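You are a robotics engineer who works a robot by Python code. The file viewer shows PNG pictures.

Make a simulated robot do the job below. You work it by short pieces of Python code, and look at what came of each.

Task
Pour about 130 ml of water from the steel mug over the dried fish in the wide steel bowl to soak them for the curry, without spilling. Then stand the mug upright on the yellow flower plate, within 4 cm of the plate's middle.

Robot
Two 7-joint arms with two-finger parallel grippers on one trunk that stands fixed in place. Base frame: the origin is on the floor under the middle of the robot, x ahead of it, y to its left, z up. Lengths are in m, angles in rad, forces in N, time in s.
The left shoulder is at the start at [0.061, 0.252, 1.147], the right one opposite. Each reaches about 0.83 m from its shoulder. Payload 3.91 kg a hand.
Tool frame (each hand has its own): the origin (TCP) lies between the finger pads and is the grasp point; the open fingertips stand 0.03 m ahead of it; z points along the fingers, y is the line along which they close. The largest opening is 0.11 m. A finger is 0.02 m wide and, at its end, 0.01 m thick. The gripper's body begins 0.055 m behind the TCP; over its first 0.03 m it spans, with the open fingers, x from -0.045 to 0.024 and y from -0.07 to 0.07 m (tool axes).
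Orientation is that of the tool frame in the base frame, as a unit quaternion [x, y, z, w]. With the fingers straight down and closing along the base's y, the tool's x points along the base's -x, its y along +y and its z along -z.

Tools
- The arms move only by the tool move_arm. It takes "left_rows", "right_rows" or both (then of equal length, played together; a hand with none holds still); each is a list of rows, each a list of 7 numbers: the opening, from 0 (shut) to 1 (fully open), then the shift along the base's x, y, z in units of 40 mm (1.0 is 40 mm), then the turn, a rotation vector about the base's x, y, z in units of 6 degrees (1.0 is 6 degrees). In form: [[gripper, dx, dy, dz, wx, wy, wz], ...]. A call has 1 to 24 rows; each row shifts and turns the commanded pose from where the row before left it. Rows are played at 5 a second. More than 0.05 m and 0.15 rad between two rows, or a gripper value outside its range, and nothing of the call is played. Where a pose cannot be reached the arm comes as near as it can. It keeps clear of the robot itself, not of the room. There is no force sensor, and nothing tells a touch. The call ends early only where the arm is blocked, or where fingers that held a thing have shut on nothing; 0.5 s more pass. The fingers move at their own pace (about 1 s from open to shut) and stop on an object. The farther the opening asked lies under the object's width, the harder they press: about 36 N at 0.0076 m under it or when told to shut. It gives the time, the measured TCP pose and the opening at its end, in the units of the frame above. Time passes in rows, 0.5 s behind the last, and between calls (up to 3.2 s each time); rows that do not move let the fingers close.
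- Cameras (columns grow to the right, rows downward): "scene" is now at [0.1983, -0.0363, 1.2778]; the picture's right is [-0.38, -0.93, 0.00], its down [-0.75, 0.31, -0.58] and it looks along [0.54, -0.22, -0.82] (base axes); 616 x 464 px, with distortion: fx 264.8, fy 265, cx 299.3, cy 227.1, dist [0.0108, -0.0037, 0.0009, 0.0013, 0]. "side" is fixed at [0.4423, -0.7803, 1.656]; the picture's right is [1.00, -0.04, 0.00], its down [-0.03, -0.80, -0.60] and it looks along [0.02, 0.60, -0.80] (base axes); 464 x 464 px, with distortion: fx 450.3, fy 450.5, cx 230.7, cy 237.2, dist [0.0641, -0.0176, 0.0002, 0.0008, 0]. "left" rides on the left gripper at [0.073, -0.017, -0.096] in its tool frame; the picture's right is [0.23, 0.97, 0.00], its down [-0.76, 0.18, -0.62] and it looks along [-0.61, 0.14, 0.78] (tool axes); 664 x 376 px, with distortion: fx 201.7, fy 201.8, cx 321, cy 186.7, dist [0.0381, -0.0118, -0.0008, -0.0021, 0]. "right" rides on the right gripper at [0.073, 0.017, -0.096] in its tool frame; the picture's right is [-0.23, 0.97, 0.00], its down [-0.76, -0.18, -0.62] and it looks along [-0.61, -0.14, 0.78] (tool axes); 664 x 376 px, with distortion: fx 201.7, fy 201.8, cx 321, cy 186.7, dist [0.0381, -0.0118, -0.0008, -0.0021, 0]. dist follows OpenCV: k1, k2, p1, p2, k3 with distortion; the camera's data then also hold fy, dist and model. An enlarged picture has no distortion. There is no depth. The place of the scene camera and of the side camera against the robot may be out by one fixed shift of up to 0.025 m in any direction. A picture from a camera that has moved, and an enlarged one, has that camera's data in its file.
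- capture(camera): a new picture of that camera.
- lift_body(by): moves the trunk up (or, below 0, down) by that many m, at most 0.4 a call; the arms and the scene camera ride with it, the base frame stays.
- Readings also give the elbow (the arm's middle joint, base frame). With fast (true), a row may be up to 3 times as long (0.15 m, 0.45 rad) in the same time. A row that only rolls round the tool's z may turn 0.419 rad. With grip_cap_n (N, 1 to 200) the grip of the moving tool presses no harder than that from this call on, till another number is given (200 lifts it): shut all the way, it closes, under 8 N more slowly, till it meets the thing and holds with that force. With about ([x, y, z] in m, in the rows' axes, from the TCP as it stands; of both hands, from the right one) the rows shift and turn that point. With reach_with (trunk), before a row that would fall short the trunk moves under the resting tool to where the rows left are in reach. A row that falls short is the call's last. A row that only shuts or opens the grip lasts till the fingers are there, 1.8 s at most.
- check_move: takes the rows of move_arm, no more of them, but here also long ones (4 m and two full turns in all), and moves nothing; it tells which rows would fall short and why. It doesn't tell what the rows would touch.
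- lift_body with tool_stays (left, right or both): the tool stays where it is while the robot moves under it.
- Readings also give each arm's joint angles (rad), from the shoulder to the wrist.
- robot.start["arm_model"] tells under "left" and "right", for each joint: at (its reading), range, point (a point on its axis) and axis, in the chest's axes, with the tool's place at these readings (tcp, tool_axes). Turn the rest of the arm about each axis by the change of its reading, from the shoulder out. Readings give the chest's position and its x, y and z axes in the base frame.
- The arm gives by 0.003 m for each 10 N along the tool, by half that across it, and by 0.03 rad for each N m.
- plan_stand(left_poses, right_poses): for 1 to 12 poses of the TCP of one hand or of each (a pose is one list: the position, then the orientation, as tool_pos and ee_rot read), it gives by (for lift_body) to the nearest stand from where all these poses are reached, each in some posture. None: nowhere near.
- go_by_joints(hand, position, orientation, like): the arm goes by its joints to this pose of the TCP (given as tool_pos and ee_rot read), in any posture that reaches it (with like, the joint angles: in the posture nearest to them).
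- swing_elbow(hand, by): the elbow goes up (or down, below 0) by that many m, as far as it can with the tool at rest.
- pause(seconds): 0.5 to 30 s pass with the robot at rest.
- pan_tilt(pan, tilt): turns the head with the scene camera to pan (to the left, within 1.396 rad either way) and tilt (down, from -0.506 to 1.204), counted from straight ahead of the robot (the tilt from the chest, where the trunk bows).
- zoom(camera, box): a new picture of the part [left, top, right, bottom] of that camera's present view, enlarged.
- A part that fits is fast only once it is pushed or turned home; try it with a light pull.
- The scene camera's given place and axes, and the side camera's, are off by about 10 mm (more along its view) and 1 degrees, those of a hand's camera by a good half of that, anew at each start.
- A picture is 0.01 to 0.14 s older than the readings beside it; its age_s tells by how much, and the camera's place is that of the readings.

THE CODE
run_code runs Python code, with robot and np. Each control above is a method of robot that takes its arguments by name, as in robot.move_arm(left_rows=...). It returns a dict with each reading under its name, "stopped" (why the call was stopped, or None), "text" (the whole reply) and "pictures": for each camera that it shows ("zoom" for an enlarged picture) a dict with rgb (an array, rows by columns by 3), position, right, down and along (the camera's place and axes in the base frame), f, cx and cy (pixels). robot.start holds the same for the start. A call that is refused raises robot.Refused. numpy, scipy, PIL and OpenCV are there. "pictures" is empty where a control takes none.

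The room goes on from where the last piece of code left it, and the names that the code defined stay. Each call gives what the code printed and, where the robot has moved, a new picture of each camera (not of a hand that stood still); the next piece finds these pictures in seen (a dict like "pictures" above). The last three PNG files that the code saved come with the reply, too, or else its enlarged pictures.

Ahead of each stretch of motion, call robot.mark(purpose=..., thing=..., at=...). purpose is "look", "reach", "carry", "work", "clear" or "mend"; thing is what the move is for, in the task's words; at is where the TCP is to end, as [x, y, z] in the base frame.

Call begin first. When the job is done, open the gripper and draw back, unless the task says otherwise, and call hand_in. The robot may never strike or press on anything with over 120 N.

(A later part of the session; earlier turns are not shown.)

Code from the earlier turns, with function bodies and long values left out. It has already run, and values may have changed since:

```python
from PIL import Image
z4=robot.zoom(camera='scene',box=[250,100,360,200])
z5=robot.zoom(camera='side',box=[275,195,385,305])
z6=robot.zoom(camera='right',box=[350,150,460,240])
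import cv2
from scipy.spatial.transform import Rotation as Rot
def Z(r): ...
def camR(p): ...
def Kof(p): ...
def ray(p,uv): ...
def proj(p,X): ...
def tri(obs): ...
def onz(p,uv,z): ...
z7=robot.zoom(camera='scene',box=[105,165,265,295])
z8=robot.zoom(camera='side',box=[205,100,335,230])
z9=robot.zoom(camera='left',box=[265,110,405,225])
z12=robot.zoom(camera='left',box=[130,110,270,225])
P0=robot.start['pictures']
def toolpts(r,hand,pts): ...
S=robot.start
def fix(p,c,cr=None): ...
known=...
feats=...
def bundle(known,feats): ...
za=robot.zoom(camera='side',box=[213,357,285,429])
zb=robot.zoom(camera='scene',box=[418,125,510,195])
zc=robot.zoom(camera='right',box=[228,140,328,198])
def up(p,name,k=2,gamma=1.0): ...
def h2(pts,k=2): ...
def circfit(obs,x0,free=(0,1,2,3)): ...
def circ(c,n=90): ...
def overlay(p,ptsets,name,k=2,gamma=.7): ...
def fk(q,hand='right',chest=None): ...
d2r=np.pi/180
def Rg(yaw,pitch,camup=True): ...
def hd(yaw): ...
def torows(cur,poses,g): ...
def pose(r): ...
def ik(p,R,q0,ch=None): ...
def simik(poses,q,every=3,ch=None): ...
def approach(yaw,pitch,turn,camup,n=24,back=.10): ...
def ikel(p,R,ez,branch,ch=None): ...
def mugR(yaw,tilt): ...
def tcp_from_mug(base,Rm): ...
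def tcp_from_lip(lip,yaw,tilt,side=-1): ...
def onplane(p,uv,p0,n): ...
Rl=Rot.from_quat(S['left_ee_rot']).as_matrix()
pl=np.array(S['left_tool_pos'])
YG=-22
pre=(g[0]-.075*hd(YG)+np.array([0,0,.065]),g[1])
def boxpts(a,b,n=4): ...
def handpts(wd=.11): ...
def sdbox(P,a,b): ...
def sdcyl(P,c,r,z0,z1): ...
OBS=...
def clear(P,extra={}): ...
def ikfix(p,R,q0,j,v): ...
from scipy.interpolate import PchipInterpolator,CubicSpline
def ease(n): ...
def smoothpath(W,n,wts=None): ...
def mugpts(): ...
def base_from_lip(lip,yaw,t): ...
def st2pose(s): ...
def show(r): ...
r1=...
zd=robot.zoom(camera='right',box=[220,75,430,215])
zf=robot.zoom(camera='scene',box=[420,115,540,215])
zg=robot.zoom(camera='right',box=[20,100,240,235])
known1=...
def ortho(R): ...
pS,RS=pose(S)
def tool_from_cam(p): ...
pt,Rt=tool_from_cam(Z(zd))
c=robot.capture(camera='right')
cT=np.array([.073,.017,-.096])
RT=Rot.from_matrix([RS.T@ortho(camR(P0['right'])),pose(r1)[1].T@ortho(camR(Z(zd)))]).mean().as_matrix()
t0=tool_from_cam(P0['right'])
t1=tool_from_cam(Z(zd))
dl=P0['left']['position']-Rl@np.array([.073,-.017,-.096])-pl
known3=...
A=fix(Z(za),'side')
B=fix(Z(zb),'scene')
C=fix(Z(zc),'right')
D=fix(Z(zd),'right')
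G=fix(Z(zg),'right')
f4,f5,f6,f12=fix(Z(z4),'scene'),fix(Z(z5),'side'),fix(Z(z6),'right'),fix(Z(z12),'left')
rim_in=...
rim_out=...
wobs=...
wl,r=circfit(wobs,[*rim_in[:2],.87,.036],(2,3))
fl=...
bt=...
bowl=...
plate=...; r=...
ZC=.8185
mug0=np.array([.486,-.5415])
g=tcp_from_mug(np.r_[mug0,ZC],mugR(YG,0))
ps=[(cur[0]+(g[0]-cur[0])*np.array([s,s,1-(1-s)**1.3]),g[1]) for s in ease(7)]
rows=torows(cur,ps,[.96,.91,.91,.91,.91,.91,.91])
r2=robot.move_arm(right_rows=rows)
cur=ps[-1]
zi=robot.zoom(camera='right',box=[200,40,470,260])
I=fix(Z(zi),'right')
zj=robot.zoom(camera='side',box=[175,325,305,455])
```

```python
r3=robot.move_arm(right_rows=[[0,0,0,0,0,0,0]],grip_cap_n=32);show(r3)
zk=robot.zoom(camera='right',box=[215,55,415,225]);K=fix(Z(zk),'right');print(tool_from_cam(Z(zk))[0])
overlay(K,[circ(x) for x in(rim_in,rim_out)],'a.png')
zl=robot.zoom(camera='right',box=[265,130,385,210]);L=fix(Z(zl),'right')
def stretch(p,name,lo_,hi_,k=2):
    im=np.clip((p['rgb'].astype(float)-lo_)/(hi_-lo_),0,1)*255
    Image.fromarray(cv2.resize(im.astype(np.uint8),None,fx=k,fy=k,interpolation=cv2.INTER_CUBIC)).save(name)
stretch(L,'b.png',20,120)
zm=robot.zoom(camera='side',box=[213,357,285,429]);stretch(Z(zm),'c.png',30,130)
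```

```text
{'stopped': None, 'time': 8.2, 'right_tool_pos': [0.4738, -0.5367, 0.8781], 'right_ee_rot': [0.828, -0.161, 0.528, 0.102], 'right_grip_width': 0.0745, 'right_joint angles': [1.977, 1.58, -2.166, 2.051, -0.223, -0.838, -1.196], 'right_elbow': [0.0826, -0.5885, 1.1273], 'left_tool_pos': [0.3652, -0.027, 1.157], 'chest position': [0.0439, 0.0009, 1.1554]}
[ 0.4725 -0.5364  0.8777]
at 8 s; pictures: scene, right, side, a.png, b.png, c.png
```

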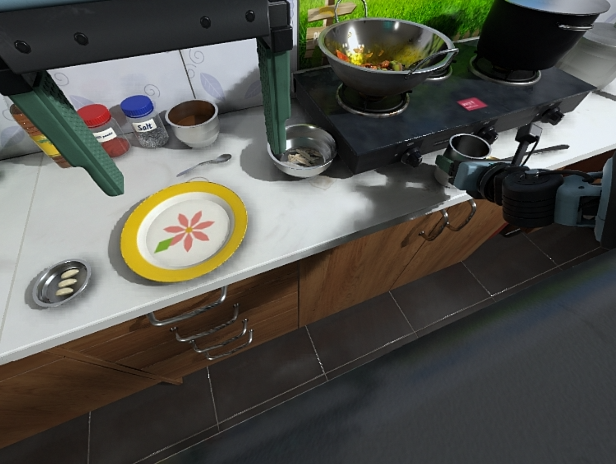

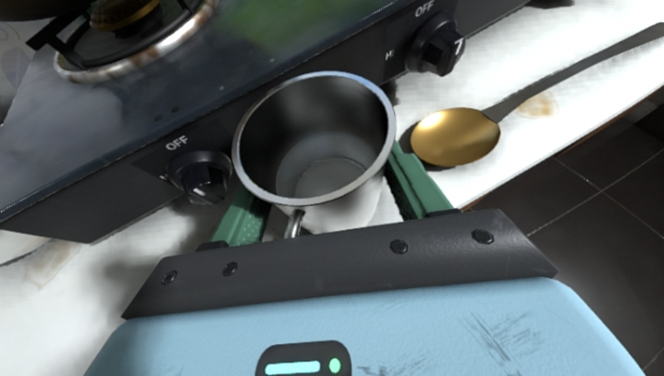

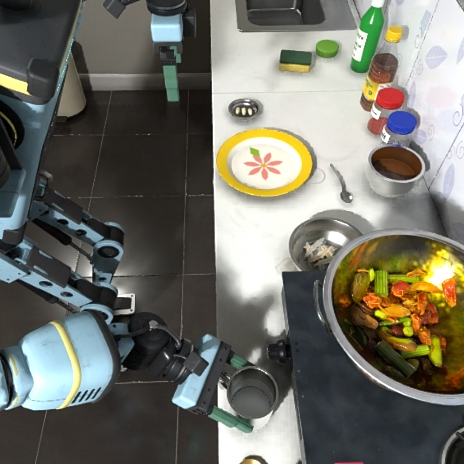

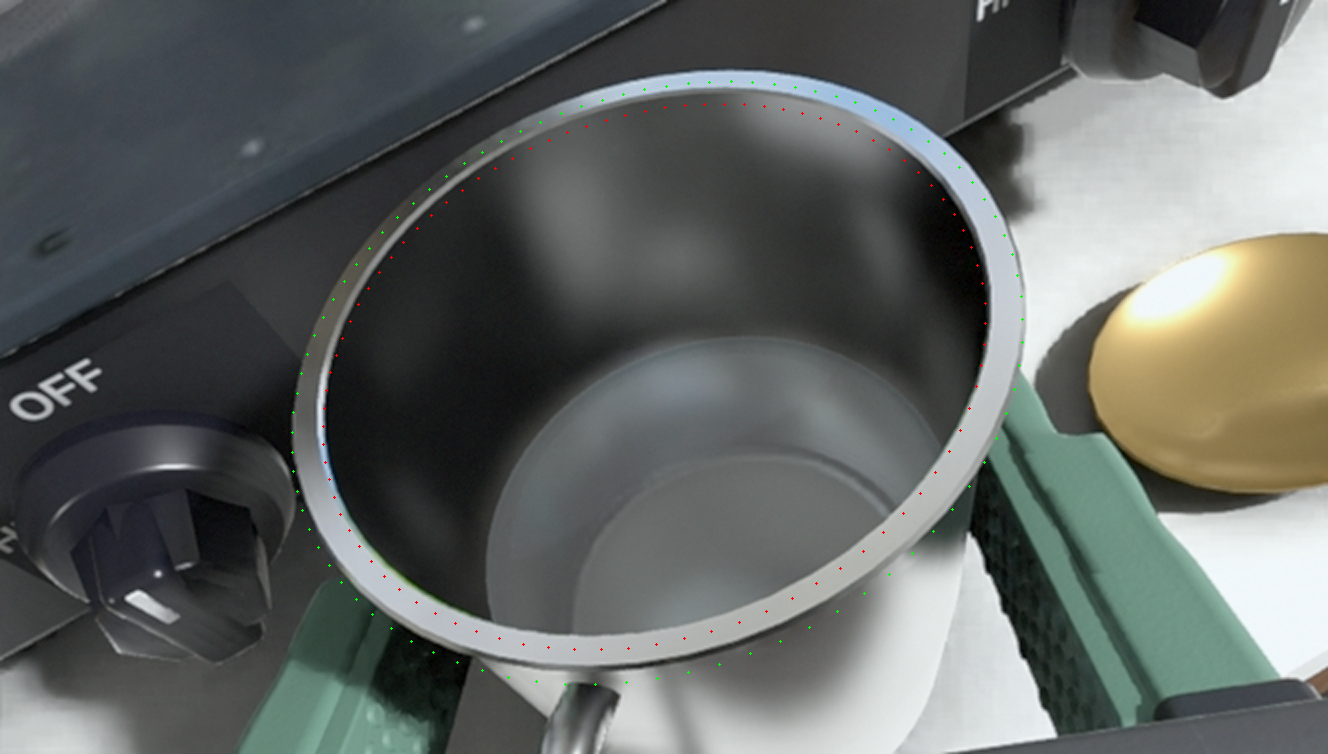

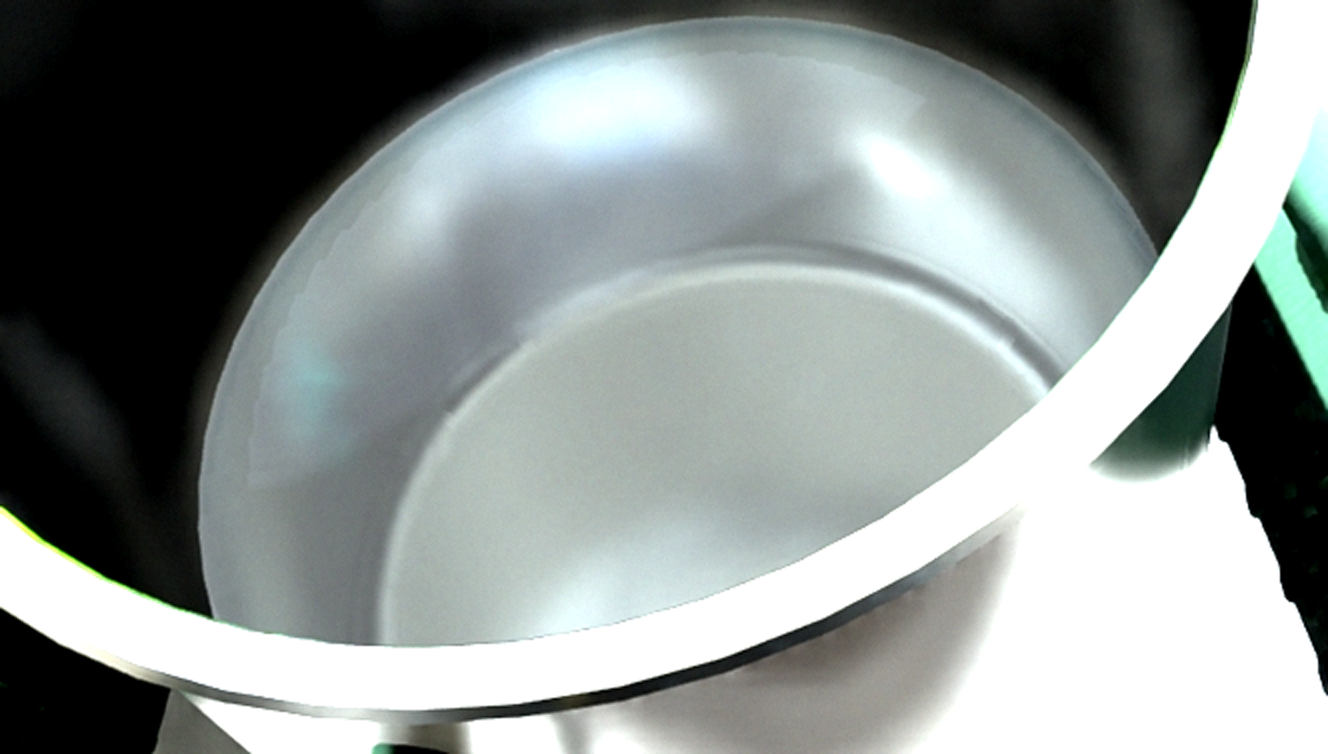

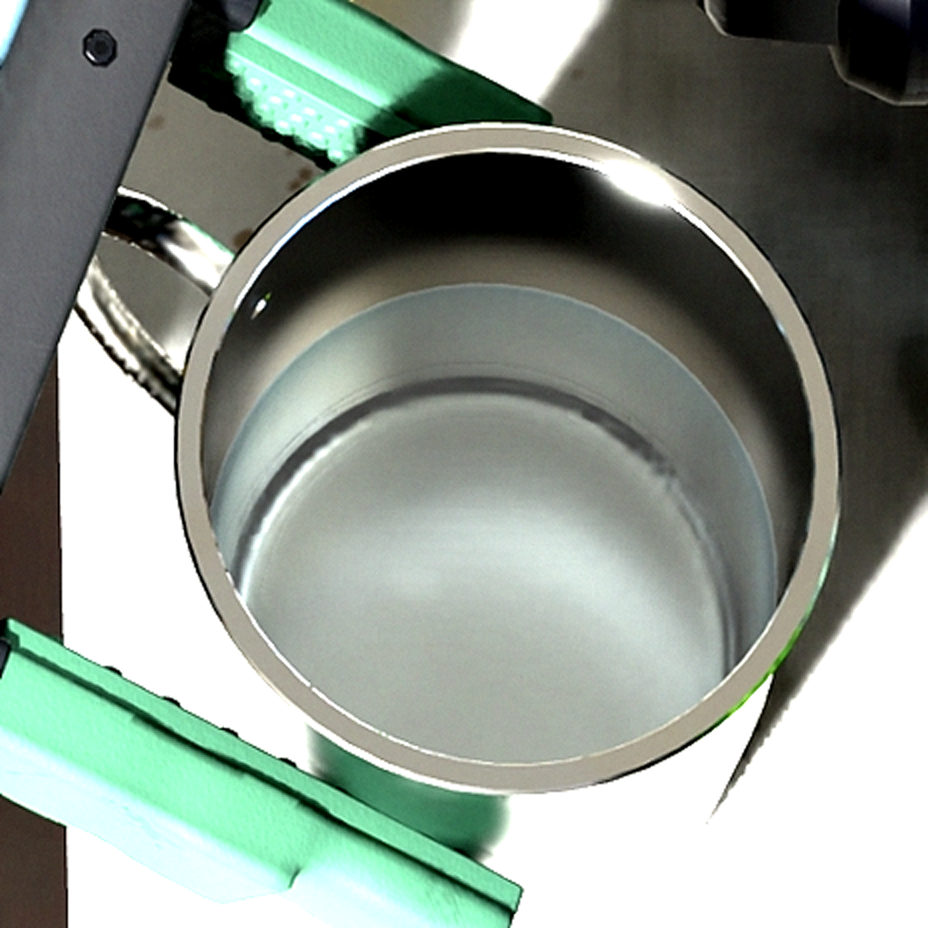

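```python
rin2=h2([(600,635),(800,577),(400,573),(730,87),(320,420),(990,300),(500,151),(900,137),(930,470)])
rout2=h2([(730,70),(294,435),(1023,300),(600,666),(470,147),(900,110),(860,578),(400,618)])
for rr in (.037,.0375):print(circfit([(K,rin2)],[*rim_in[:3],rr],(0,1,2)))
for rr in (.040,.0405,.041):print(circfit([(K,rout2)],[*rim_in[:3],rr],(0,1,2)))
ri,_=circfit([(K,rin2)],[*rim_in[:3],.0372],(0,1,2))
wp=h2([(215,615),(199,500),(245,320),(350,182),(500,72),(740,16),(900,40),(1050,120),(1155,252)])
print('water',circfit([(L,wp)],[*ri[:2],.865,.036],(2,3)),circfit([(L,wp)],[*ri[:2],.865,.0363],(0,1,2)))
fp=h2([(378,630),(395,510),(450,410),(600,298),(770,262),(900,285),(1000,338),(1048,386)])
print('floor apparent',circfit([(L,fp)],[*ri[:2],.83,.034],(2,3)))
def refr(p,uv,zw,z,n=1.33):
    o,v=ray(p,uv);X=o+v*(zw-o[2])/v[2];t=v[:2]/n;v2=np.r_[t,-np.sqrt(1-t@t)];return X+v2*(z-zw)/v2[2]
for z in (.82,.823,.826,.83):print(z,np.array([np.linalg.norm(refr(L,uv,.8647,z)[:2]-ri[:2]) for uv in fp]))
def vol(tilt,Hin=.087,rt=.0372,rb=.0352,level=None):
    # volume (ml) under the plane through the inner lip (or at given upright level above floor)
    z=(np.arange(400)+.5)/400*Hin;r=rb+(rt-rb)*z/Hin
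    if level is not None: return float(np.sum(np.pi*r**2*(z<level))*Hin/400*1e6)
    a=np.clip((rt-(Hin-z)/np.tan(tilt*d2r))/r,-1,1)
    return float(np.sum(r**2*(np.arccos(a)-a*np.sqrt(1-a*a)))*Hin/400*1e6)
for Hin in (.076,.084,.087,.09):
    V0=vol(0,Hin,level=Hin-.0455);print(Hin,round(V0),[(t,round(V0-vol(t,Hin))) for t in (48,50,52,55,60,65,68,70,72,74,76,78,80)])
```

```text
(array([ 0.486 , -0.5424,  0.9118,  0.037 ]), array([ 0.13, -0.12, -0.16,  0.11,  0.19, -0.06, -0.19,  0.04,  0.05]))
(array([ 0.487 , -0.5426,  0.9108,  0.0375]), array([ 0.13, -0.13, -0.16,  0.11,  0.2 , -0.06, -0.19,  0.04,  0.05]))
(array([ 0.4858, -0.5421,  0.9123,  0.04  ]), array([-0.1 , -0.14,  0.06, -0.01,  0.19, -0.06,  0.02,  0.05]))
(array([ 0.4867, -0.5423,  0.9114,  0.0405]), array([-0.1 , -0.14,  0.06, -0.01,  0.19, -0.06,  0.02,  0.05]))
(array([ 0.4875, -0.5424,  0.9105,  0.041 ]), array([-0.1 , -0.15,  0.06, -0.01,  0.19, -0.06,  0.02,  0.05]))
water (array([ 0.4864, -0.5425,  0.8656,  0.0366]), array([ 0.23,  0.28,  0.13, -0.28,  0.21,  0.08, -0.14, -0.24, -0.25])) (array([ 0.4858, -0.5422,  0.8666,  0.0363]), array([ 0.05,  0.1 , -0.02, -0.37,  0.19,  0.16,  0.  , -0.06, -0.05]))
floor apparent (array([ 0.4864, -0.5425,  0.8379,  0.0318]), array([ 0.23,  0.51,  0.58, -0.03, -0.37, -0.49, -0.23, -0.21]))
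0.82 [0.0336 0.0344 0.0347 0.0343 0.0339 0.0335 0.0334 0.0331]
0.823 [0.0328 0.0333 0.0335 0.0329 0.0325 0.0324 0.0325 0.0324]
0.826 [0.0321 0.0323 0.0322 0.0314 0.0312 0.0312 0.0316 0.0317]
0.83 [0.0312 0.0309 0.0305 0.0295 0.0294 0.0297 0.0305 0.0309]
0.076 122 [(48, -19), (50, -8), (52, 3), (55, 18), (60, 42), (65, 63), (68, 74), (70, 81), (72, 87), (74, 93), (76, 99), (78, 104), (80, 109)]
0.084 154 [(48, -20), (50, -8), (52, 5), (55, 23), (60, 52), (65, 78), (68, 92), (70, 101), (72, 109), (74, 117), (76, 124), (78, 131), (80, 137)]
0.087 166 [(48, -19), (50, -7), (52, 6), (55, 25), (60, 56), (65, 84), (68, 99), (70, 109), (72, 118), (74, 126), (76, 134), (78, 141), (80, 148)]
0.09 178 [(48, -19), (50, -7), (52, 6), (55, 26), (60, 59), (65, 89), (68, 106), (70, 116), (72, 126), (74, 135), (76, 143), (78, 151), (80, 158)]
at 8 s; pictures: none, as the robot has not moved
```

```python
GB=.0152;GZ=.0583
cur=(pre[0]+(g[0]-t1[0]),g[1]);print(cur[0])
def handpts(wd=.11):
    P=[boxpts([-.01,s*wd/2,0],[.01,s*(wd/2+.01),.03],4) for s in(-1,1)]+[boxpts([-.012,s*wd/2,-.055],[.012,s*(wd/2+.016),0],6) for s in(-1,1)]
    P+=[boxpts([-.045,-.061,-.085],[.024,.061,-.055],9),boxpts([-.05,-.063,-.14],[.03,.063,-.085],6),boxpts([.04,-.01,-.125],[.1,.04,-.075]),boxpts([-.05,-.05,-.24],[.05,.05,-.14])]
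    return np.vstack(P)
OBS['counter']=lambda P:sdbox(P,[.43,-2,0],[1.1,2,ZC])
OBS['bowl']=lambda P:np.hypot(np.maximum(np.abs(np.linalg.norm(P[:,:2]-bowl[:2],axis=1)-.079)-.004,0),np.maximum(P[:,2]-.869,0))
OBS['stove']=lambda P:sdbox(P,[.555,-1.05,.82],[.93,-.315,.902])
OBS['cup']=lambda P:sdcyl(P,[.86,-.02],.075,.82,.90)
def clear(P,extra={}):
    d={k:f(P).min() for k,f in {**OBS,**extra}.items()};k=sorted(d,key=d.get)[:2];return [(a,round(float(d[a]),3)) for a in k]
def report(sts):
    for s in sts:
        p,R=st2pose(s);print(np.round(s,3),'hand',clear(p+handpts(.075)@R.T),'mug',clear(np.array(s[:3])+mugpts()@mugR(s[3],s[4]).T))
YP=2
lipxy=bowl[:2]+.024*hd(YP+90)[:2]+[-.003,0]
zl=PchipInterpolator([0,20,35,45,55,65,75,85],[.99,.972,.953,.939,.927,.917,.911,.908])
def pst(t): return np.array([*base_from_lip([*lipxy,float(zl(t))],YP,t),YP,t])
b0=cur[0]-mugR(YG,0)@np.array([-GB,0,GZ])
W=np.array([[*b0,YG,0],[.484,-.539,.88,YG,0],[.485,-.47,.917,-18,0],[.505,-.35,.922,-6,0],[.575,-.225,.915,YP,0],[.64,-.175,.903,YP,2],pst(14)])
carry=smoothpath(W,22)
tilt1=[pst(14+(46-14)*s) for s in ease(9)]
report([*carry,*tilt1,*[pst(t) for t in(50,55,60,65,70,75,80)]])
ps=[st2pose(s) for s in carry]
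rows=torows(cur,ps+[st2pose(pst(46)),st2pose(pst(80))],0)
print(np.abs(np.array(rows[:-2])).max(0));print(robot.check_move(right_rows=rows)['text'])
qs=simik(ps+[st2pose(pst(t)) for t in range(20,84,6)],r3['right_joint angles'],3)
```

```text
[ 0.4734 -0.5363  0.8771]
[  0.487  -0.542   0.822 -22.      0.   ] hand [('knob', 0.024), ('stove', 0.035)] mug [('counter', 0.004), ('stove', 0.029)]
[  0.487  -0.542   0.831 -22.      0.   ] hand [('knob', 0.025), ('stove', 0.036)] mug [('counter', 0.013), ('stove', 0.03)]
[  0.486  -0.542   0.846 -22.      0.   ] hand [('knob', 0.025), ('stove', 0.037)] mug [('counter', 0.028), ('stove', 0.031)]
[  0.484  -0.541   0.864 -22.      0.   ] hand [('knob', 0.028), ('stove', 0.041)] mug [('stove', 0.033), ('knob', 0.037)]
[  0.484  -0.539   0.881 -21.997   0.   ] hand [('knob', 0.035), ('stove', 0.049)] mug [('stove', 0.033), ('knob', 0.036)]
[  0.484  -0.524   0.898 -21.266   0.   ] hand [('knob', 0.044), ('stove', 0.056)] mug [('knob', 0.025), ('stove', 0.034)]
[  0.485  -0.492   0.912 -19.451   0.   ] hand [('knob', 0.057), ('wokh', 0.065)] mug [('knob', 0.021), ('stove', 0.037)]
[  0.485  -0.459   0.918 -17.165   0.   ] hand [('wokh', 0.063), ('knob', 0.064)] mug [('knob', 0.025), ('stove', 0.039)]
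[  0.489  -0.425   0.92  -13.779   0.   ] hand [('wokh', 0.066), ('knob', 0.071)] mug [('knob', 0.025), ('stove', 0.037)]
[ 0.496 -0.389  0.921 -9.739  0.   ] hand [('knob', 0.07), ('wokh', 0.071)] mug [('stove', 0.032), ('knob', 0.034)]
[ 0.504 -0.353  0.922 -6.234  0.   ] hand [('wokh', 0.062), ('stove', 0.068)] mug [('stove', 0.026), ('wokh', 0.048)]
[ 0.516 -0.319  0.921 -3.475  0.   ] hand [('wokh', 0.065), ('stove', 0.065)] mug [('stove', 0.02), ('wokh', 0.067)]
[ 0.532 -0.285  0.92  -0.853  0.   ] hand [('stove', 0.057), ('wok', 0.082)] mug [('stove', 0.019), ('bowl', 0.057)]
[ 0.551 -0.255  0.918  1.088  0.   ] hand [('stove', 0.054), ('wok', 0.085)] mug [('stove', 0.031), ('bowl', 0.049)]
[ 0.571 -0.23   0.916  1.968  0.   ] hand [('stove', 0.063), ('bowl', 0.083)] mug [('bowl', 0.047), ('stove', 0.051)]
[ 0.591 -0.21   0.913  2.     0.126] hand [('lhand', 0.069), ('stove', 0.074)] mug [('bowl', 0.044), ('stove', 0.069)]
[ 0.612 -0.195  0.909  2.     0.629] hand [('lhand', 0.056), ('stove', 0.077)] mug [('bowl', 0.039), ('stove', 0.083)]
[ 0.63  -0.183  0.905  2.     1.41 ] hand [('lhand', 0.048), ('bowl', 0.075)] mug [('bowl', 0.036), ('counter', 0.086)]
[ 0.644 -0.171  0.902  2.     2.888] hand [('lhand', 0.048), ('bowl', 0.074)] mug [('bowl', 0.032), ('counter', 0.082)]
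[ 0.653 -0.163  0.9    2.     8.333] hand [('lhand', 0.062), ('bowl', 0.064)] mug [('bowl', 0.029), ('counter', 0.077)]
[ 0.659 -0.158  0.899  2.    12.606] hand [('bowl', 0.057), ('lhand', 0.074)] mug [('bowl', 0.026), ('counter', 0.073)]
[ 0.661 -0.156  0.899  2.    14.   ] hand [('bowl', 0.055), ('lhand', 0.077)] mug [('bowl', 0.025), ('counter', 0.072)]
[ 0.661 -0.154  0.899  2.    14.965] hand [('bowl', 0.054), ('lhand', 0.079)] mug [('bowl', 0.024), ('counter', 0.071)]
[ 0.661 -0.151  0.899  2.    17.743] hand [('bowl', 0.051), ('lhand', 0.083)] mug [('bowl', 0.023), ('counter', 0.07)]
[ 0.661 -0.145  0.899  2.    22.   ] hand [('bowl', 0.046), ('lhand', 0.09)] mug [('bowl', 0.02), ('counter', 0.068)]
[ 0.66  -0.139  0.9    2.    27.222] hand [('bowl', 0.04), ('wok', 0.086)] mug [('bowl', 0.016), ('counter', 0.066)]
[ 0.66  -0.133  0.9    2.    32.778] hand [('bowl', 0.034), ('wok', 0.079)] mug [('bowl', 0.013), ('counter', 0.063)]
[ 0.66  -0.129  0.901  2.    38.   ] hand [('bowl', 0.029), ('wok', 0.073)] mug [('bowl', 0.011), ('counter', 0.062)]
[ 0.66  -0.125  0.902  2.    42.257] hand [('bowl', 0.026), ('wok', 0.069)] mug [('bowl', 0.012), ('counter', 0.06)]
[ 0.66  -0.123  0.902  2.    45.035] hand [('bowl', 0.024), ('wok', 0.066)] mug [('bowl', 0.012), ('counter', 0.06)]
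[ 0.66  -0.123  0.903  2.    46.   ] hand [('bowl', 0.024), ('wok', 0.065)] mug [('bowl', 0.012), ('counter', 0.06)]
[ 0.66  -0.121  0.904  2.    50.   ] hand [('bowl', 0.023), ('wok', 0.062)] mug [('bowl', 0.014), ('counter', 0.06)]
[ 0.66  -0.119  0.907  2.    55.   ] hand [('bowl', 0.021), ('stove', 0.054)] mug [('bowl', 0.018), ('counter', 0.061)]
[ 0.66  -0.117  0.91   2.    60.   ] hand [('bowl', 0.019), ('stove', 0.048)] mug [('bowl', 0.019), ('counter', 0.062)]
[ 0.66  -0.117  0.914  2.    65.   ] hand [('bowl', 0.017), ('stove', 0.044)] mug [('bowl', 0.021), ('counter', 0.065)]
[ 0.66  -0.117  0.92   2.    70.   ] hand [('bowl', 0.016), ('stove', 0.037)] mug [('bowl', 0.024), ('counter', 0.068)]
[ 0.66  -0.118  0.926  2.    75.   ] hand [('bowl', 0.016), ('stove', 0.031)] mug [('bowl', 0.028), ('counter', 0.073)]
[ 0.66  -0.119  0.933  2.    80.   ] hand [('bowl', 0.016), ('stove', 0.024)] mug [('bowl', 0.032), ('counter', 0.079)]
[0.     0.5329 0.885  0.4458 0.9069 0.0317 0.6733]
every row is in reach
2 [ 2.01  1.64 -2.11  2.1  -0.12 -0.82 -1.32] 0.0 elb [ 0.07 -0.58  1.13] wr [ 0.31 -0.47  0.98]
5 [ 2.06  1.7  -2.    2.22  0.08 -0.87 -1.54] 0.0 elb [ 0.05 -0.58  1.13] wr [ 0.31 -0.46  1.04]
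8 [ 2.08  1.57 -1.97  2.39  0.12 -1.04 -1.55] 0.0 elb [ 0.09 -0.58  1.14] wr [ 0.31 -0.38  1.06]
11 [ 2.06  1.3  -1.96  2.41  0.12 -1.14 -1.5 ] 0.0 elb [ 0.18 -0.56  1.14] wr [ 0.33 -0.31  1.06]
14 [ 2.04  0.98 -1.91  2.23  0.17 -1.17 -1.45] 0.0 elb [ 0.27 -0.51  1.14] wr [ 0.38 -0.24  1.05]
17 [ 2.    0.77 -1.88  1.99  0.21 -1.12 -1.43] 0.0 elb [ 0.32 -0.46  1.13] wr [ 0.44 -0.19  1.04]
20 [ 1.94  0.74 -1.81  1.86  0.19 -0.97 -1.3 ] 0.0 elb [ 0.33 -0.45  1.12] wr [ 0.47 -0.19  1.03]
23 [ 1.85  0.77 -1.72  1.85  0.13 -0.85 -1.12] 0.0 elb [ 0.32 -0.46  1.1 ] wr [ 0.48 -0.21  1.02]
26 [ 1.69  0.81 -1.58  1.82 -0.02 -0.68 -0.85] 0.0 elb [ 0.3  -0.47  1.06] wr [ 0.48 -0.23  1.  ]
29 [ 1.48  0.83 -1.37  1.79 -0.2  -0.52 -0.56] 0.001 elb [ 0.28 -0.48  1.02] wr [ 0.48 -0.25  0.98]
32 [ 1.24  0.79 -1.08  1.75 -0.38 -0.36 -0.3 ] 0.001 elb [ 0.25 -0.47  0.98] wr [ 0.48 -0.26  0.96]
at 8 s; pictures: scene, side
```

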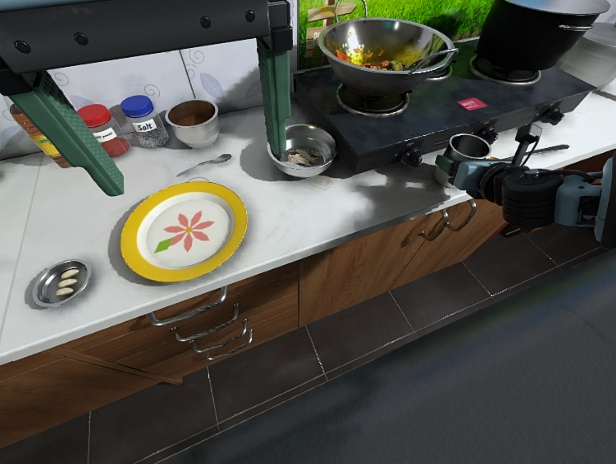

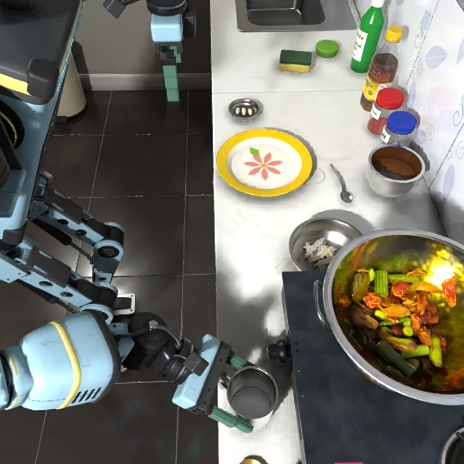

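```python
robot.mark(purpose='carry',thing='steel mug',at=ps[-1][0].tolist())
r4=robot.move_arm(right_rows=torows(cur,ps,0));show(r4)
if r4['stopped'] is None: cur=ps[-1]
print(cur[0],Rot.from_matrix(pose(r4)[1]@cur[1].T).as_rotvec())
tg=tool_from_cam(Z(zk))
def inhand(X,t): return (np.atleast_2d(X)-tg[0])@tg[1]@t[1].T+t[0]
zn=robot.zoom(camera='right',box=[215,55,415,225]);N=fix(Z(zn),'right');tn=tool_from_cam(Z(zn));print(tn[0])
overlay(N,[inhand(circ(ri),tn)],'a.png')
```

```text
{'stopped': None, 'time': 13.0, 'right_tool_pos': [0.6472, -0.1721, 0.9531], 'right_ee_rot': [0.838, -0.05, 0.531, -0.113], 'right_grip_width': 0.0745, 'right_joint angles': [1.916, 0.738, -1.78, 1.854, 0.188, -0.948, -1.295], 'right_elbow': [0.3277, -0.4561, 1.1126], 'left_tool_pos': [0.3654, -0.0272, 1.1569], 'chest position': [0.0444, -0.001, 1.1553]}
[ 0.6463 -0.1704  0.9551] [0.0007 0.0003 0.0025]
[ 0.645  -0.1697  0.9527]
at 13 s; pictures: scene, right, side, a.png
```

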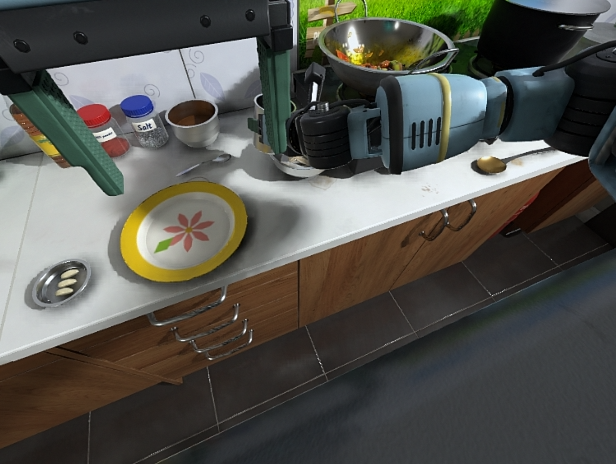

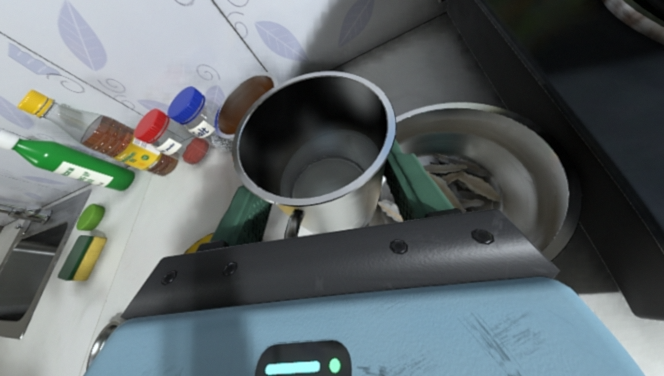

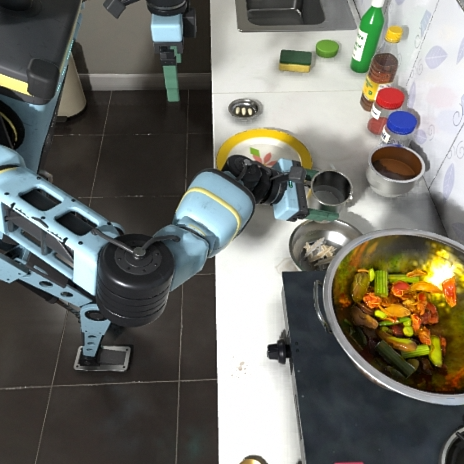

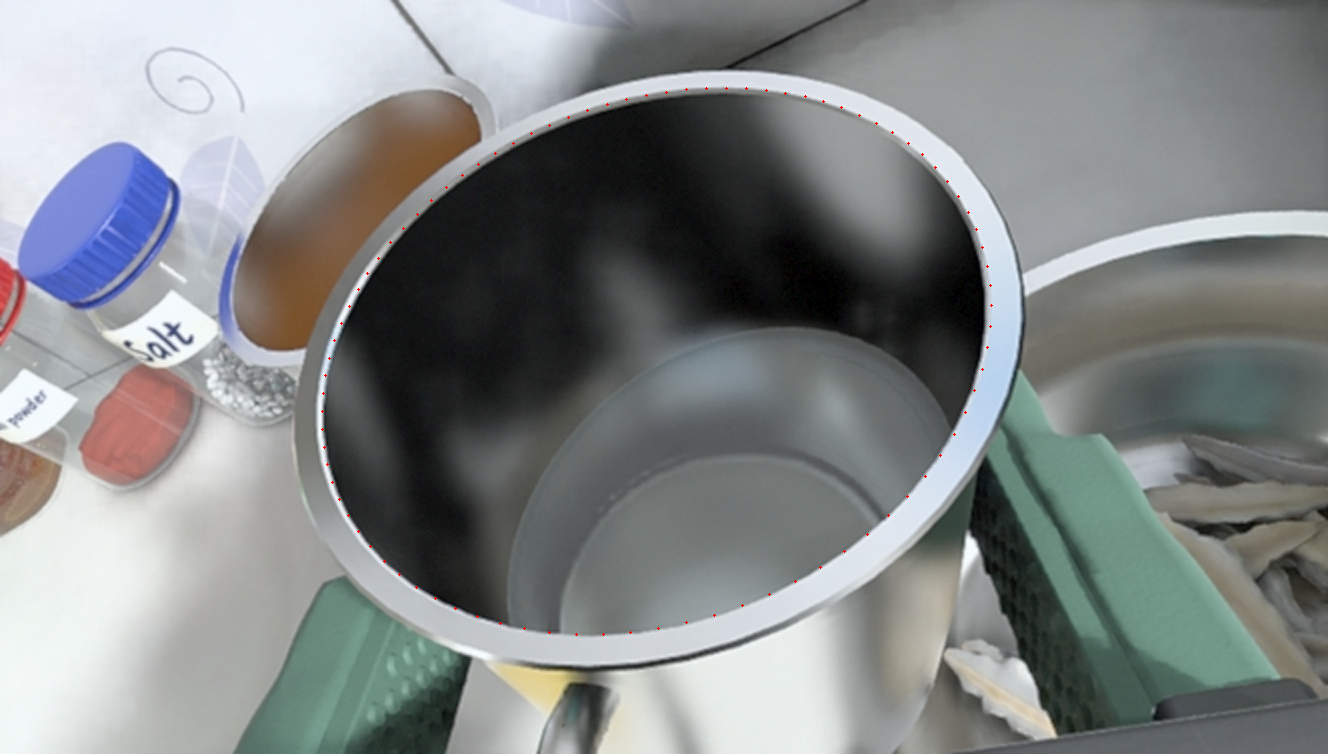

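```python
zo=robot.zoom(camera='right',box=[330,85,630,285]);O=fix(Z(zo),'right')
overlay(O,[circ(bowl),circ([*bowl[:2],.826,.048])],'a.png')
zp=robot.zoom(camera='side',box=[265,150,390,275]);overlay(fix(Z(zp),'side'),[circ(bowl),inhand(circ(ri),tn)],'b.png')
```

```text
at 13 s; pictures: a.png, b.png
```

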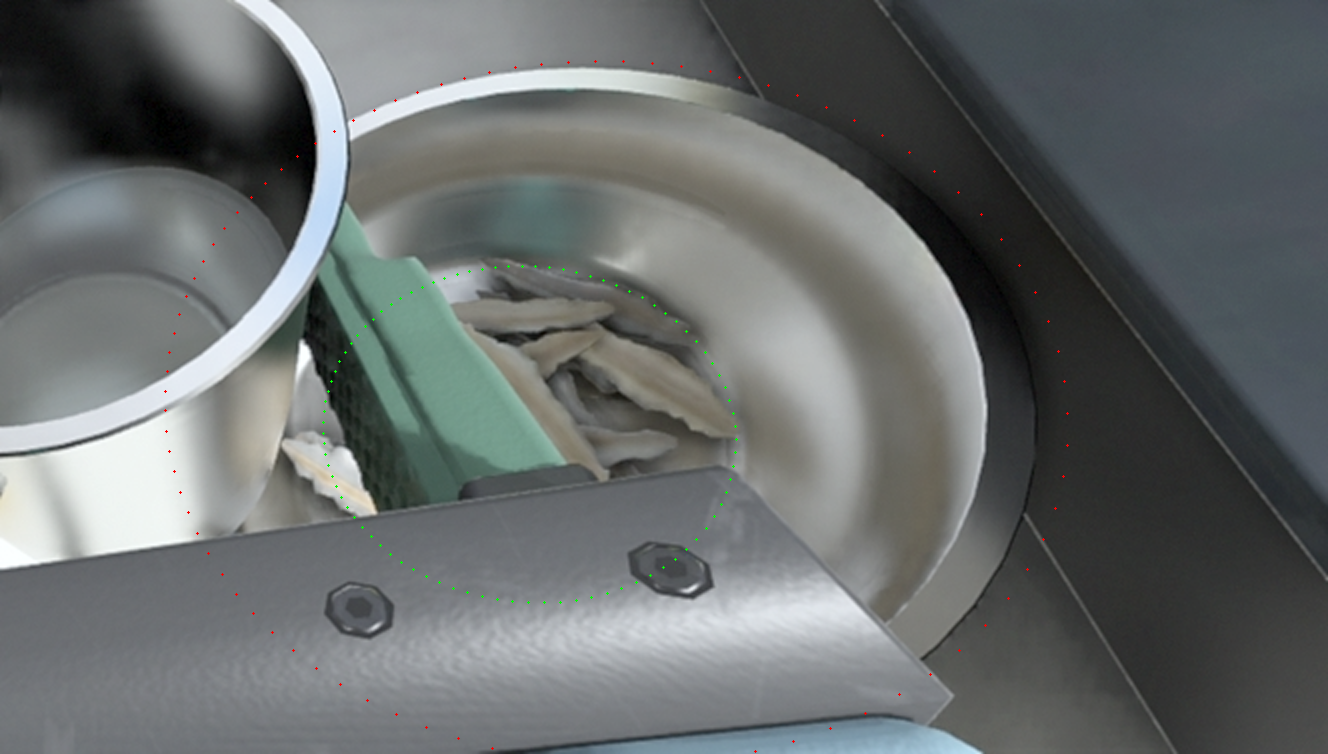

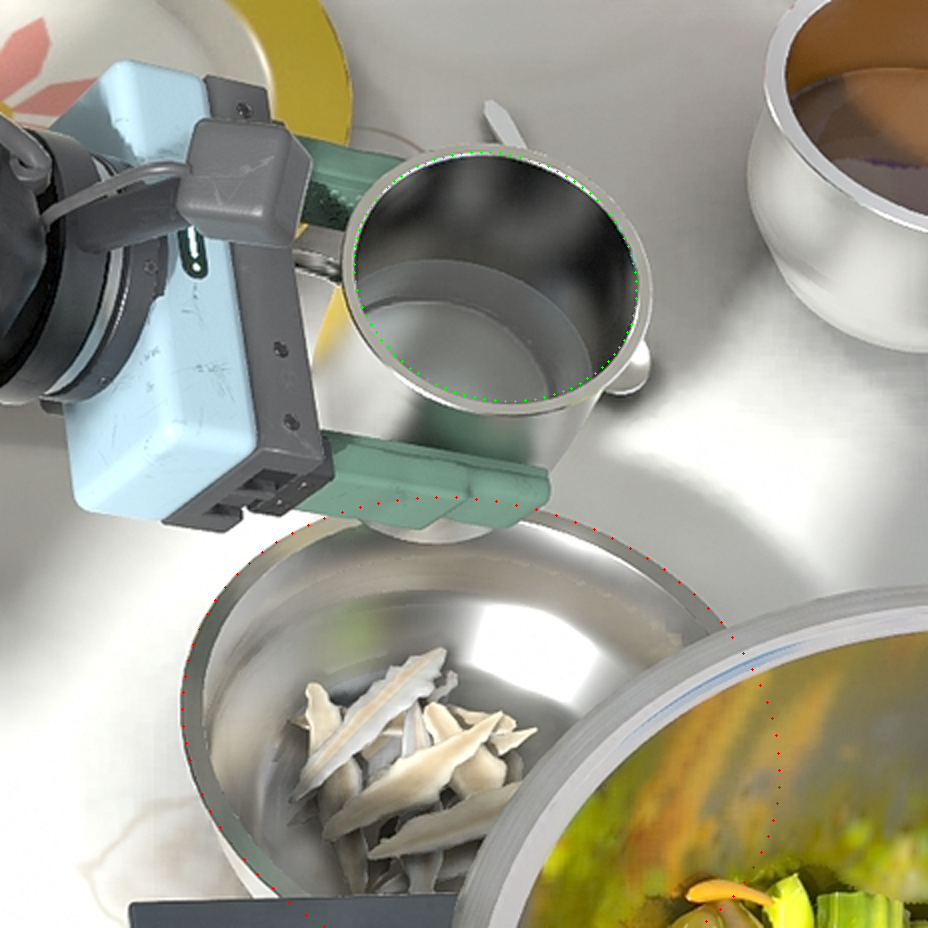

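```python
zl=PchipInterpolator([0,14,20,35,45,55,65,75,85],[.99,float(zl(14)),.973,.956,.942,.929,.919,.913,.910])
ps=[st2pose(pst(14+(46-14)*s)) for s in ease(10)]
robot.mark(purpose='work',thing='pour water from the steel mug over the dried fish',at=st2pose(pst(75))[0].tolist())
r5=robot.move_arm(right_rows=torows(cur,ps,0));show(r5)
if r5['stopped'] is None: cur=ps[-1]
print(cur[0],Rot.from_matrix(pose(r5)[1]@cur[1].T).as_rotvec())
zq=robot.zoom(camera='right',box=[215,55,415,225]);Q=fix(Z(zq),'right');tq=tool_from_cam(Z(zq));print(tq[0])
flo=[*ri[:2],.824,.0325]
overlay(Q,[inhand(circ(ri),tq),inhand(circ(flo),tq)],'a.png',gamma=.6)
zr=robot.zoom(camera='side',box=[290,160,365,235]);Rr=fix(Z(zr),'side');overlay(Rr,[inhand(circ(ri),tq),inhand(circ(flo),tq)],'b.png',gamma=.6)
zs=robot.zoom(camera='left',box=[160,130,330,250]);up(Z(zs),'c.png',2,.7);
```

```text
{'stopped': None, 'time': 15.3, 'right_tool_pos': [0.646, -0.1658, 0.9466], 'right_ee_rot': [0.781, -0.196, 0.488, -0.338], 'right_grip_width': 0.0745, 'right_joint angles': [1.67, 0.813, -1.548, 1.822, -0.016, -0.665, -0.838], 'right_elbow': [0.2972, -0.472, 1.0627], 'left_tool_pos': [0.3654, -0.0272, 1.1567], 'chest position': [0.0431, -0.0002, 1.156]}
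[ 0.6461 -0.1653  0.946 ] [-0.001   0.0021  0.0014]
[ 0.6456 -0.1636  0.9447]
at 16 s; pictures: scene, right, side, a.png, b.png, c.png
```

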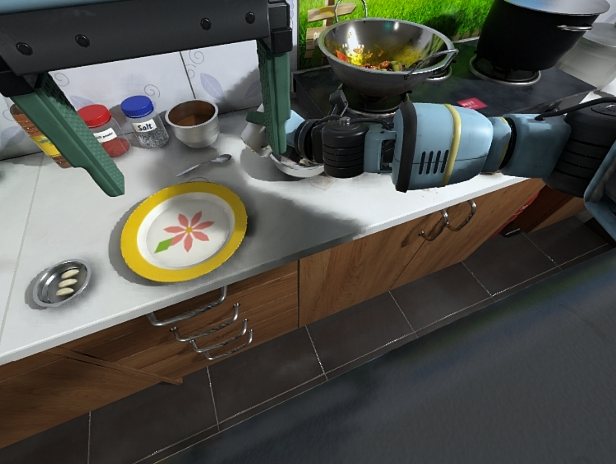

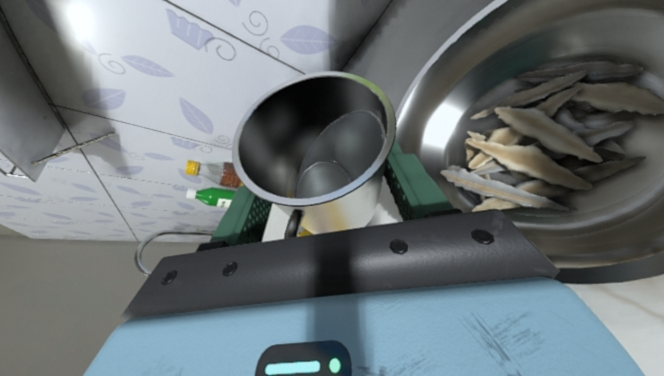

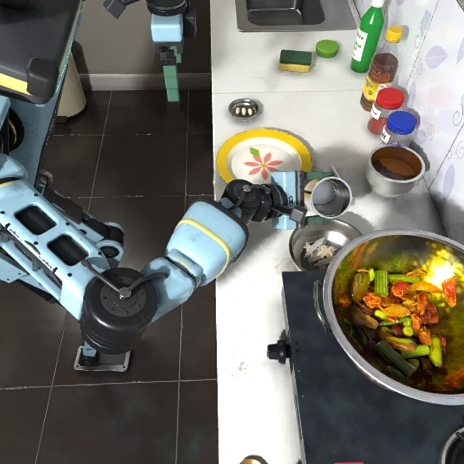

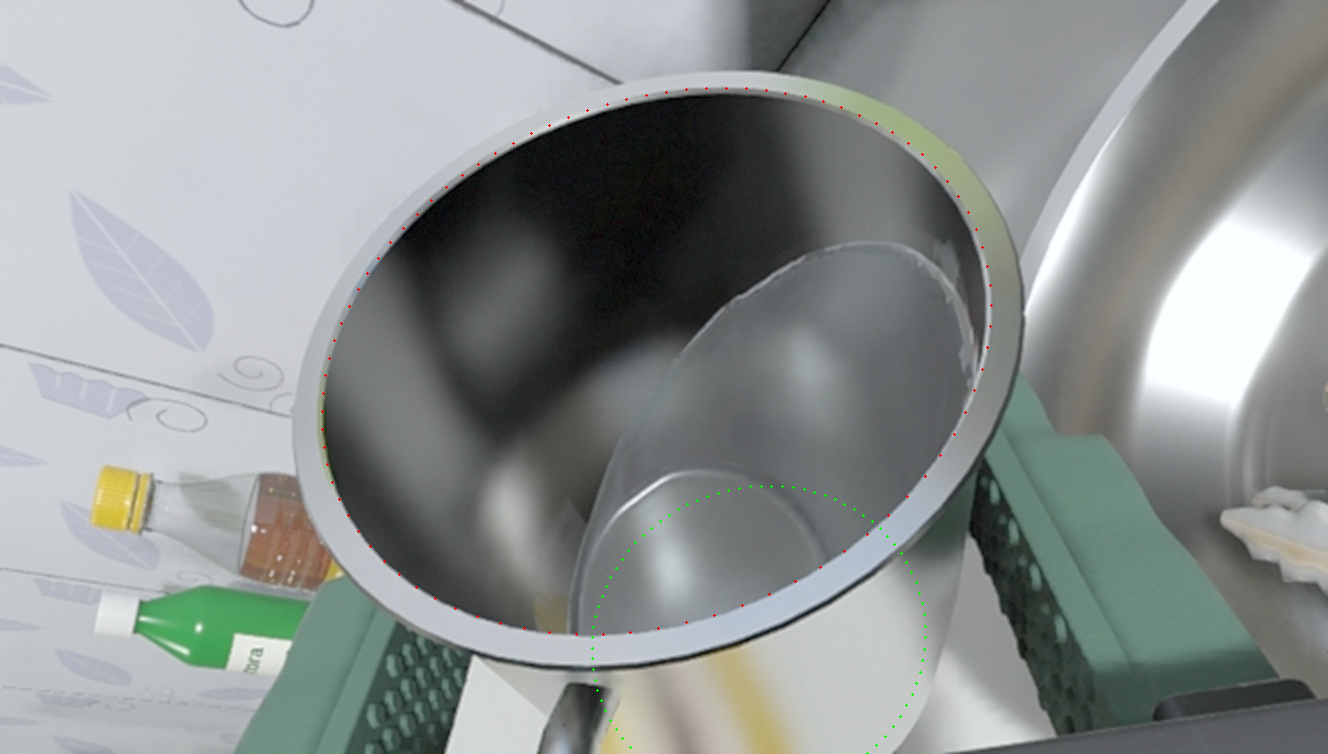

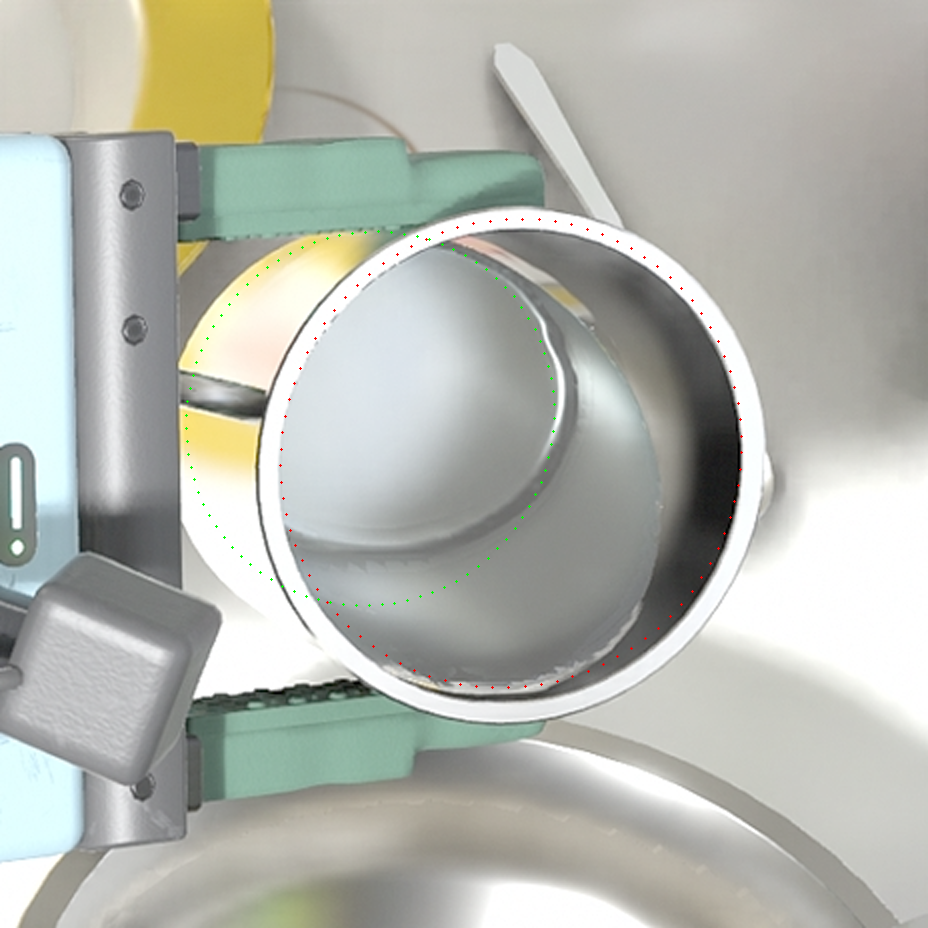

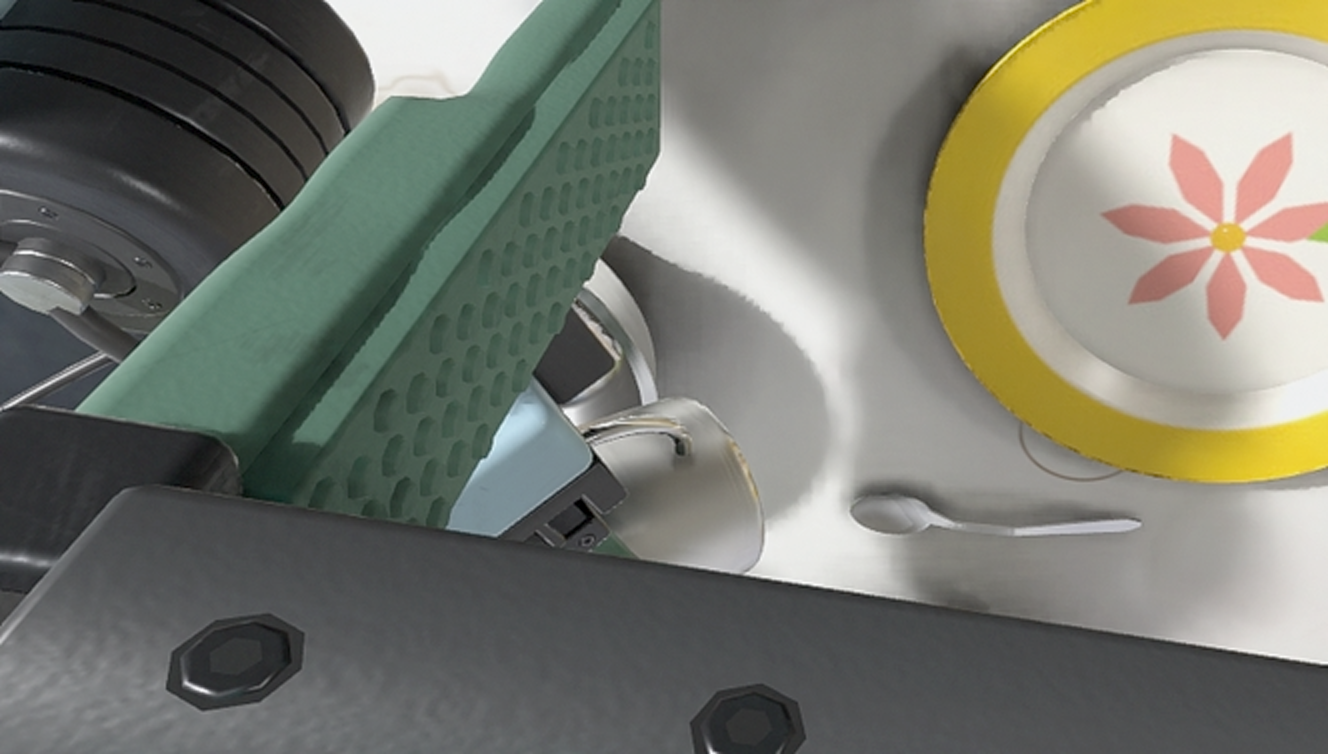

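```python
v=np.ones(24);v[:2]=[.5,.9];v[-4:]=[.85,.65,.45,.2];s=np.cumsum(v)/v.sum()
ps=[st2pose(pst(46+(74.5-46)*x)) for x in s]
r6=robot.move_arm(right_rows=torows(cur,ps,0));show(r6)
if r6['stopped'] is None: cur=ps[-1]
print(cur[0],Rot.from_matrix(pose(r6)[1]@cur[1].T).as_rotvec(),list(r6['pictures']))
c=robot.capture(camera='right');up(c['pictures']['right'],'a.png',2,.7);
```

```text
{'stopped': None, 'time': 21.0, 'right_tool_pos': [0.6465, -0.1736, 0.9435], 'right_ee_rot': [0.679, -0.311, 0.419, -0.518], 'right_grip_width': 0.0744, 'right_joint angles': [1.309, 0.808, -1.164, 1.761, -0.314, -0.408, -0.394], 'right_elbow': [0.2595, -0.473, 0.9944], 'left_tool_pos': [0.3653, -0.0271, 1.1569], 'chest position': [0.0429, -0.0002, 1.156]}
[ 0.6464 -0.1742  0.9427] [-0.0042 -0.0013  0.0044] []
at 22 s; pictures: scene, right, side, a.png
```

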